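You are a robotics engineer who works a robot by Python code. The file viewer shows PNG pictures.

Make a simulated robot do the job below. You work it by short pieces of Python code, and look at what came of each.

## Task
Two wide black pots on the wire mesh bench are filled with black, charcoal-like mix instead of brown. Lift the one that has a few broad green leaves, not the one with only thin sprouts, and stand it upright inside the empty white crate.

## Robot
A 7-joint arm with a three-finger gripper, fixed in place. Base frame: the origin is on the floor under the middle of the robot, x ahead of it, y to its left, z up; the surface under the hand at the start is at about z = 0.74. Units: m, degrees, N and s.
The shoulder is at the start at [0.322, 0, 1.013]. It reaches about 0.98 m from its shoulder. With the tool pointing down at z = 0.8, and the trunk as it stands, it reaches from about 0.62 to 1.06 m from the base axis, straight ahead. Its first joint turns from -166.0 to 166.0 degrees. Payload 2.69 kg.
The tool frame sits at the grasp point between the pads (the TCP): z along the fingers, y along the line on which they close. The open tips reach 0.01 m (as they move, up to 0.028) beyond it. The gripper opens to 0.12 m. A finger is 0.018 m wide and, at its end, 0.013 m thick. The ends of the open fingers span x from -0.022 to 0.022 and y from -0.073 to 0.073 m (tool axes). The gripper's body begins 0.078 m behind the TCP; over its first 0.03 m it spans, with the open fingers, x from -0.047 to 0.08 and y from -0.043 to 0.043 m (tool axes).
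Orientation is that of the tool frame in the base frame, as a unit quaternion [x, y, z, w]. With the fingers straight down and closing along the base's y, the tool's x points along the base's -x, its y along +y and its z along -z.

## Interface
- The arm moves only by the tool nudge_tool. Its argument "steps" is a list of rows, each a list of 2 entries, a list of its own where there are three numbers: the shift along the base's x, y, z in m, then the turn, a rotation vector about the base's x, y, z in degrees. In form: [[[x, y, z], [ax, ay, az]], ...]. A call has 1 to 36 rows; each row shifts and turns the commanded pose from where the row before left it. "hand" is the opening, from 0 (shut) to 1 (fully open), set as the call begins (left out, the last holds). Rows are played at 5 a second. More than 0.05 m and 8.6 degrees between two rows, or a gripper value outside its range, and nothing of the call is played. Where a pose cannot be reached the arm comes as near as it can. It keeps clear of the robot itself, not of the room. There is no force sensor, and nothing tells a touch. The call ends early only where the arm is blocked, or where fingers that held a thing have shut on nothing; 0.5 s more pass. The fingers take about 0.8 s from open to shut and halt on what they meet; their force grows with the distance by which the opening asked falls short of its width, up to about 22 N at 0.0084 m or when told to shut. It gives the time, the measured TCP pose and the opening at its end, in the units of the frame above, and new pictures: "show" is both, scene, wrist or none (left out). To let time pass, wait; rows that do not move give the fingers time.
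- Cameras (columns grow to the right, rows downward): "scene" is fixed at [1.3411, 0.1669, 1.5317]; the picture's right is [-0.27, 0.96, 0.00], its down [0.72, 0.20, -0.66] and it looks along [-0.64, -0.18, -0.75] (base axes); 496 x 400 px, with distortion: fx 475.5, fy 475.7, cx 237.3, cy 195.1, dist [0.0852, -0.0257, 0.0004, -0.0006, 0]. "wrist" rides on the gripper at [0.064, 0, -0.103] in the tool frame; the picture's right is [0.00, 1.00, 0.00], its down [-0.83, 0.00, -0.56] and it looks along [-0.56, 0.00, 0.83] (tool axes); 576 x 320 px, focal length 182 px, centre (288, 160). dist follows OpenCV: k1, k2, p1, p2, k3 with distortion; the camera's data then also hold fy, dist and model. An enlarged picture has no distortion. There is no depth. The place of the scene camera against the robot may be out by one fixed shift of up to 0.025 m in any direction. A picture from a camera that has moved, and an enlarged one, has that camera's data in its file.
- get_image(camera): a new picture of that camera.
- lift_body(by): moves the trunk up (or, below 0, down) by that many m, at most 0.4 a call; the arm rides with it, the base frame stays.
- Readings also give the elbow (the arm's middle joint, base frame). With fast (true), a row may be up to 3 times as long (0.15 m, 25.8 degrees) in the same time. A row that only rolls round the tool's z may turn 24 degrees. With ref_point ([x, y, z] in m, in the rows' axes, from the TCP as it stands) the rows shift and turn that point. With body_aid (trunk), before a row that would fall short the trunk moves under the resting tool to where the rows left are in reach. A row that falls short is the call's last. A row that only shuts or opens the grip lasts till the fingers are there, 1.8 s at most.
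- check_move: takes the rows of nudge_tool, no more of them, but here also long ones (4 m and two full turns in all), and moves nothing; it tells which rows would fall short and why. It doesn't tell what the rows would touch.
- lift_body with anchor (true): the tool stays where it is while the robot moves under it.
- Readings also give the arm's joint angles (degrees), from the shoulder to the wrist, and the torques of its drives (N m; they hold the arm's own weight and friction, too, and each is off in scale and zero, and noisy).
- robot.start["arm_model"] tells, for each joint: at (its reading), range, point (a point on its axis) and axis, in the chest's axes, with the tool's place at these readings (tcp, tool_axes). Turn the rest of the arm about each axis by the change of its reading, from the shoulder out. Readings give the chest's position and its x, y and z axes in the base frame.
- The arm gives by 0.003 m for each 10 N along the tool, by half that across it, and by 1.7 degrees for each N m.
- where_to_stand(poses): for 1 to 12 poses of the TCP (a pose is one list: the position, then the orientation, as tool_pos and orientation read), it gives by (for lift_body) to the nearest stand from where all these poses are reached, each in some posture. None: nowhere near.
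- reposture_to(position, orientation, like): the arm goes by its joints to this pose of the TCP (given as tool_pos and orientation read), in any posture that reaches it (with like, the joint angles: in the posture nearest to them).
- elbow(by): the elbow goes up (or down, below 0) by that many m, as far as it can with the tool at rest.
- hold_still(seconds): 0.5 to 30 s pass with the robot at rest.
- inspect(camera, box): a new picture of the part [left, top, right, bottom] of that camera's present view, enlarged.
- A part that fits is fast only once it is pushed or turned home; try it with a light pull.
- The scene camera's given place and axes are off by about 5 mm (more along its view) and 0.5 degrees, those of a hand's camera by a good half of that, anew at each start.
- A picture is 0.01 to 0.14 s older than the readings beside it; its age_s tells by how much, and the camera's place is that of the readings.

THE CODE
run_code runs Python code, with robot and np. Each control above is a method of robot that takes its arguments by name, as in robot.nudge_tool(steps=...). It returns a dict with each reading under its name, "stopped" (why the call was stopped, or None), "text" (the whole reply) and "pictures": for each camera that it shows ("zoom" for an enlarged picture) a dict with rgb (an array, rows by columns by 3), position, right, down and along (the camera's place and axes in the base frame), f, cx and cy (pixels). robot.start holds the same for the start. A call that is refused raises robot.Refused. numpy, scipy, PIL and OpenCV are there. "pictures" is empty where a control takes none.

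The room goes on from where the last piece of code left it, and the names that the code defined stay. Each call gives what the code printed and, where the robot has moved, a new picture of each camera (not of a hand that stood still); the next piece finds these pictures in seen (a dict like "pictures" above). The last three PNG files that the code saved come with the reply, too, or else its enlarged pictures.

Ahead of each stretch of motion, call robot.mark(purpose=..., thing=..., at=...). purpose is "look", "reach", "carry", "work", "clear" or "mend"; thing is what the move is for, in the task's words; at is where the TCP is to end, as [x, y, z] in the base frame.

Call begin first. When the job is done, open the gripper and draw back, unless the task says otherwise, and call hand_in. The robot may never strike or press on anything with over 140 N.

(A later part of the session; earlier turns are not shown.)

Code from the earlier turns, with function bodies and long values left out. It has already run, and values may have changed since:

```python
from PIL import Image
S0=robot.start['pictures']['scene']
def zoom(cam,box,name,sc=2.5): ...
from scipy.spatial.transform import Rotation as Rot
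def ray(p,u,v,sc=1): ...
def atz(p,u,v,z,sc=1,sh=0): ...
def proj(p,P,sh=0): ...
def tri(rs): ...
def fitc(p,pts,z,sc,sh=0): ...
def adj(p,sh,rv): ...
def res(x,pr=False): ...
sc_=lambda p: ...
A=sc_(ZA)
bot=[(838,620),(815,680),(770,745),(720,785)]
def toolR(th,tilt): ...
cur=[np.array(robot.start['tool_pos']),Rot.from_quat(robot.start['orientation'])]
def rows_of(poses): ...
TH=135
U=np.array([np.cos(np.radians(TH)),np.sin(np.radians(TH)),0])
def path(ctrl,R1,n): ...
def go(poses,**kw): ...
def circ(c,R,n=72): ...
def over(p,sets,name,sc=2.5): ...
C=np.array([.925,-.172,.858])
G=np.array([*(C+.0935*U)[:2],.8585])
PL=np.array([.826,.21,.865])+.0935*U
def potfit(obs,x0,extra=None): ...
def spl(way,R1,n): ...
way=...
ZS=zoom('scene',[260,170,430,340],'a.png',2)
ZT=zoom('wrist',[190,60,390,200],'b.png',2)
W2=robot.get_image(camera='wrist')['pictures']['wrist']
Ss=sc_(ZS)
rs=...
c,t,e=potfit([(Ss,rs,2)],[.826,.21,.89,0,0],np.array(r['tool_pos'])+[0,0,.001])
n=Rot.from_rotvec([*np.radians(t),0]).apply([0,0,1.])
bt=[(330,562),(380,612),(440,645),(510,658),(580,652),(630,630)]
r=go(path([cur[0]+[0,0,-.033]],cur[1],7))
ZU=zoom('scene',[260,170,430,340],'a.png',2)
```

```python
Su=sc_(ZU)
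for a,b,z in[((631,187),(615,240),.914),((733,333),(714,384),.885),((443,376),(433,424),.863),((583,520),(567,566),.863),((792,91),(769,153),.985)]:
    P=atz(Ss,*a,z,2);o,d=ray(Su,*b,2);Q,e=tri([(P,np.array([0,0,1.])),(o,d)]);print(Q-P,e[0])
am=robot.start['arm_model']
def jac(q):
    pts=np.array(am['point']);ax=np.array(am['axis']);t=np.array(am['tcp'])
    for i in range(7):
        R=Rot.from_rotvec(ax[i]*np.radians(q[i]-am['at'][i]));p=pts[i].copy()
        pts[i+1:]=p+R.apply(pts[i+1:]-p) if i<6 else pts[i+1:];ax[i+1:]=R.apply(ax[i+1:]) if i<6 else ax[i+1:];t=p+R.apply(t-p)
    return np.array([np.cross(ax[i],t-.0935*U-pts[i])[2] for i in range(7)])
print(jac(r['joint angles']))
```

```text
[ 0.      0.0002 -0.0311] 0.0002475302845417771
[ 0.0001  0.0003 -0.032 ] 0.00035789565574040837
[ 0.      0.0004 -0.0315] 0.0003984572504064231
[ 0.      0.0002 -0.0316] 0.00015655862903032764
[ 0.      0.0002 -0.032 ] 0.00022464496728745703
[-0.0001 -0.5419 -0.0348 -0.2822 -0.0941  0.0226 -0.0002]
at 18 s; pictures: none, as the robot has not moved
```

```python
END=np.array([.71,.30,1.06])
robot.mark(purpose='clear',thing='black pot with broad green leaves',at=END.tolist())
r=go([tuple(cur)],hand=.4)
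zt=cur[1].as_matrix()[:,2]
r=go(path([cur[0]-.12*zt,END],cur[1],10))
ZW=zoom('scene',[260,170,430,340],'a.png',2)
S9=robot.get_image(camera='scene')['pictures']['scene']
Image.fromarray(np.hstack([S0['rgb'],S9['rgb']])).resize((1984,800),Image.LANCZOS).save('b.png')
Image.fromarray(np.clip(np.abs(S0['rgb'].astype(int)-S9['rgb'])*2,0,255).astype('uint8')).resize((992,800)).save('c.png')
```

```text
time_s: 19.0
tool_pos: [0.7602, 0.2758, 0.8607]
orientation: [-0.379, 0.921, -0.084, 0.036]
width: 0.0479
joint angles: [-29.2, 32.9, 10.2, 104.5, -23.1, 44.0, 9.7]
joint torques: [-0.02, -17.98, -0.66, -7.3, -0.44, -0.07, -0.07]
elbow: [0.531, 0.1279, 1.3203]
joints allow a turn about the tool's z of: [230.0, -210.0]
trunk travel left (down, up): [-0.309, 0.276]
chest position: [0.3225, 0.0012, 1.0116]
chest axes: [[1.0, 0.0, -0.0011], [0.0, 1.0, -0.0007], [0.0011, 0.0007, 1.0]]
time_s: 21.3
tool_pos: [0.7103, 0.3003, 1.0594]
orientation: [-0.379, 0.921, -0.083, 0.037]
width: 0.0479
joint angles: [-30.8, 16.6, 15.0, 94.2, -15.6, 70.2, 5.7]
joint torques: [0.42, -14.07, -1.71, -9.6, -0.5, -0.05, -0.08]
elbow: [0.445, 0.0853, 1.3776]
joints allow a turn about the tool's z of: [180.0, -220.0]
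trunk travel left (down, up): [-0.309, 0.276]
chest position: [0.3223, 0.0012, 1.0116]
chest axes: [[1.0, 0.0, -0.001], [0.0, 1.0, -0.0007], [0.001, 0.0007, 1.0]]
a.png {'f': 1110.6, 'cx': -0.7, 'cy': 58.5} (496, 394)
at 21 s; pictures: scene, wrist, a.png, b.png, c.png
```

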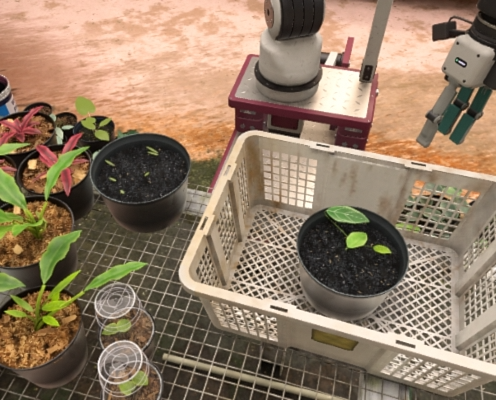

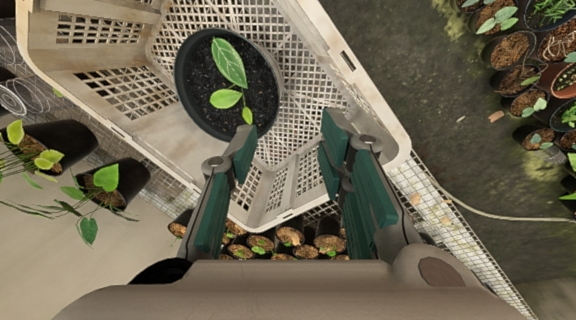

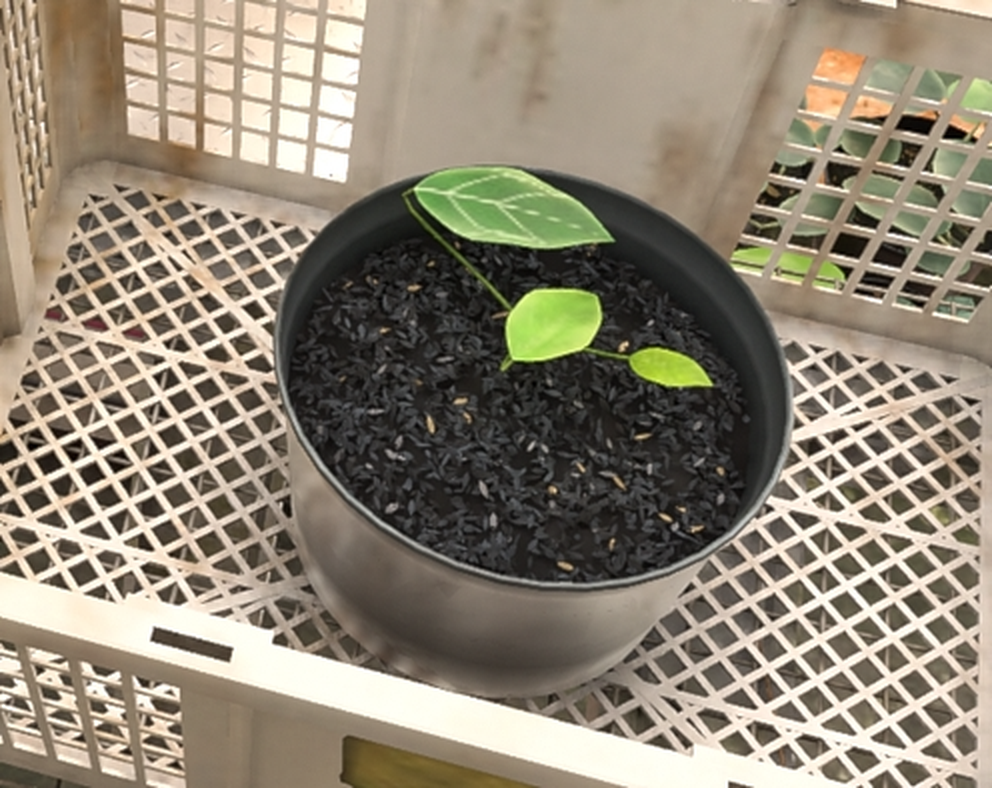

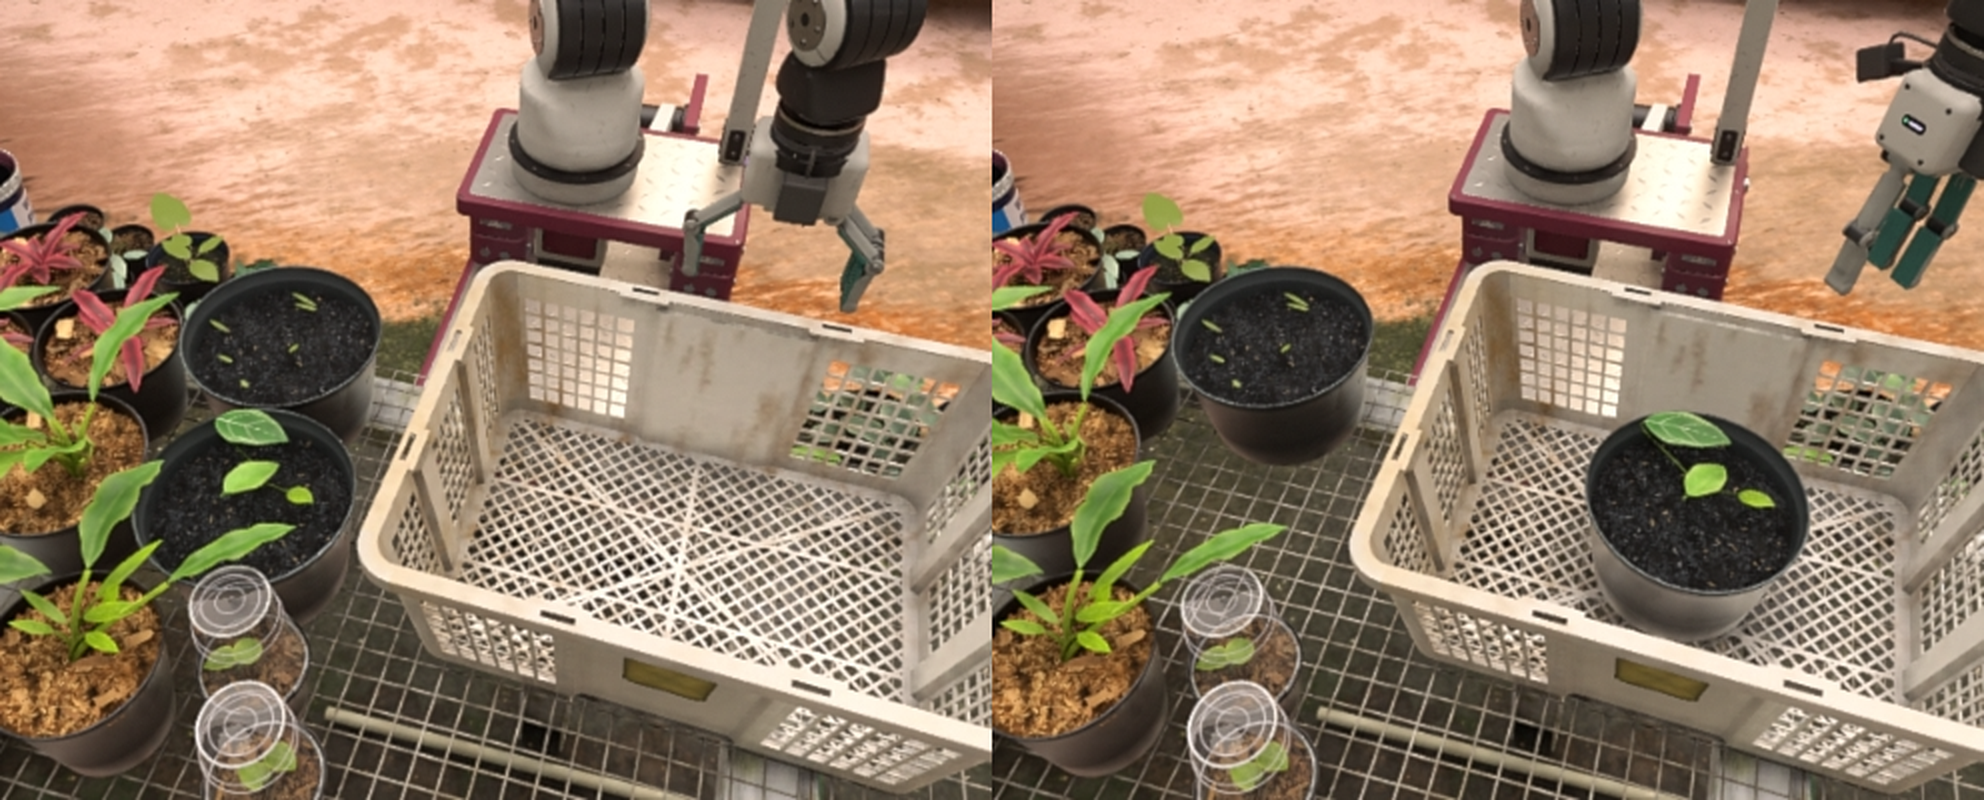

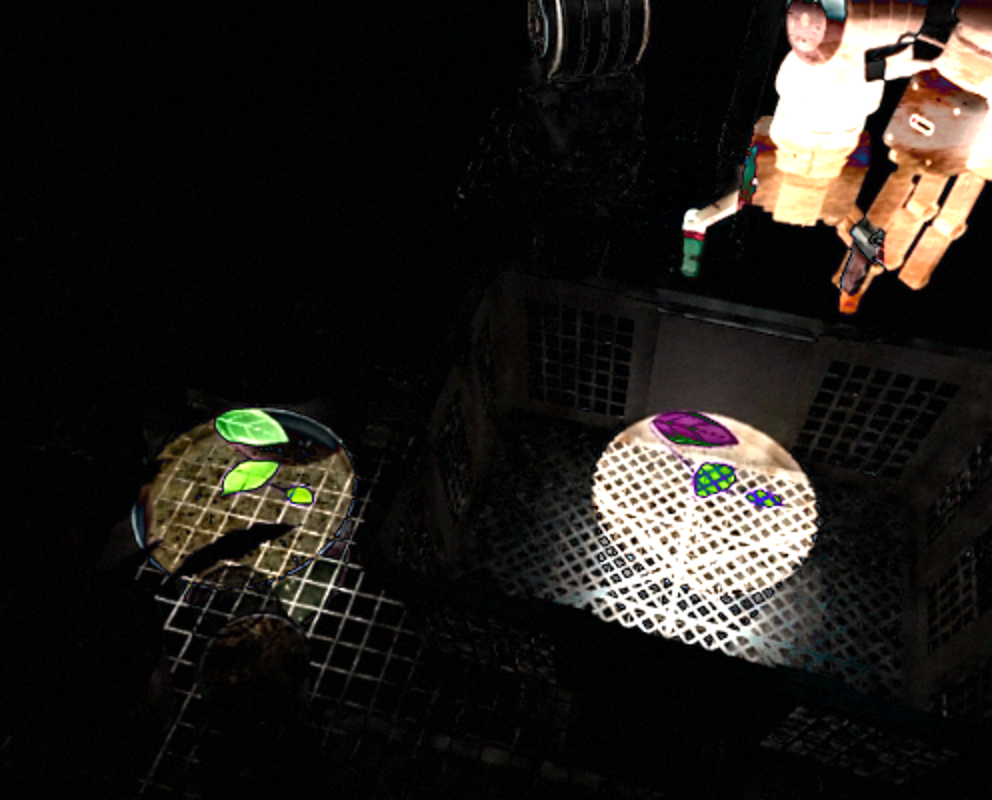

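Request:
hand_in()

```text
Handed in.
```

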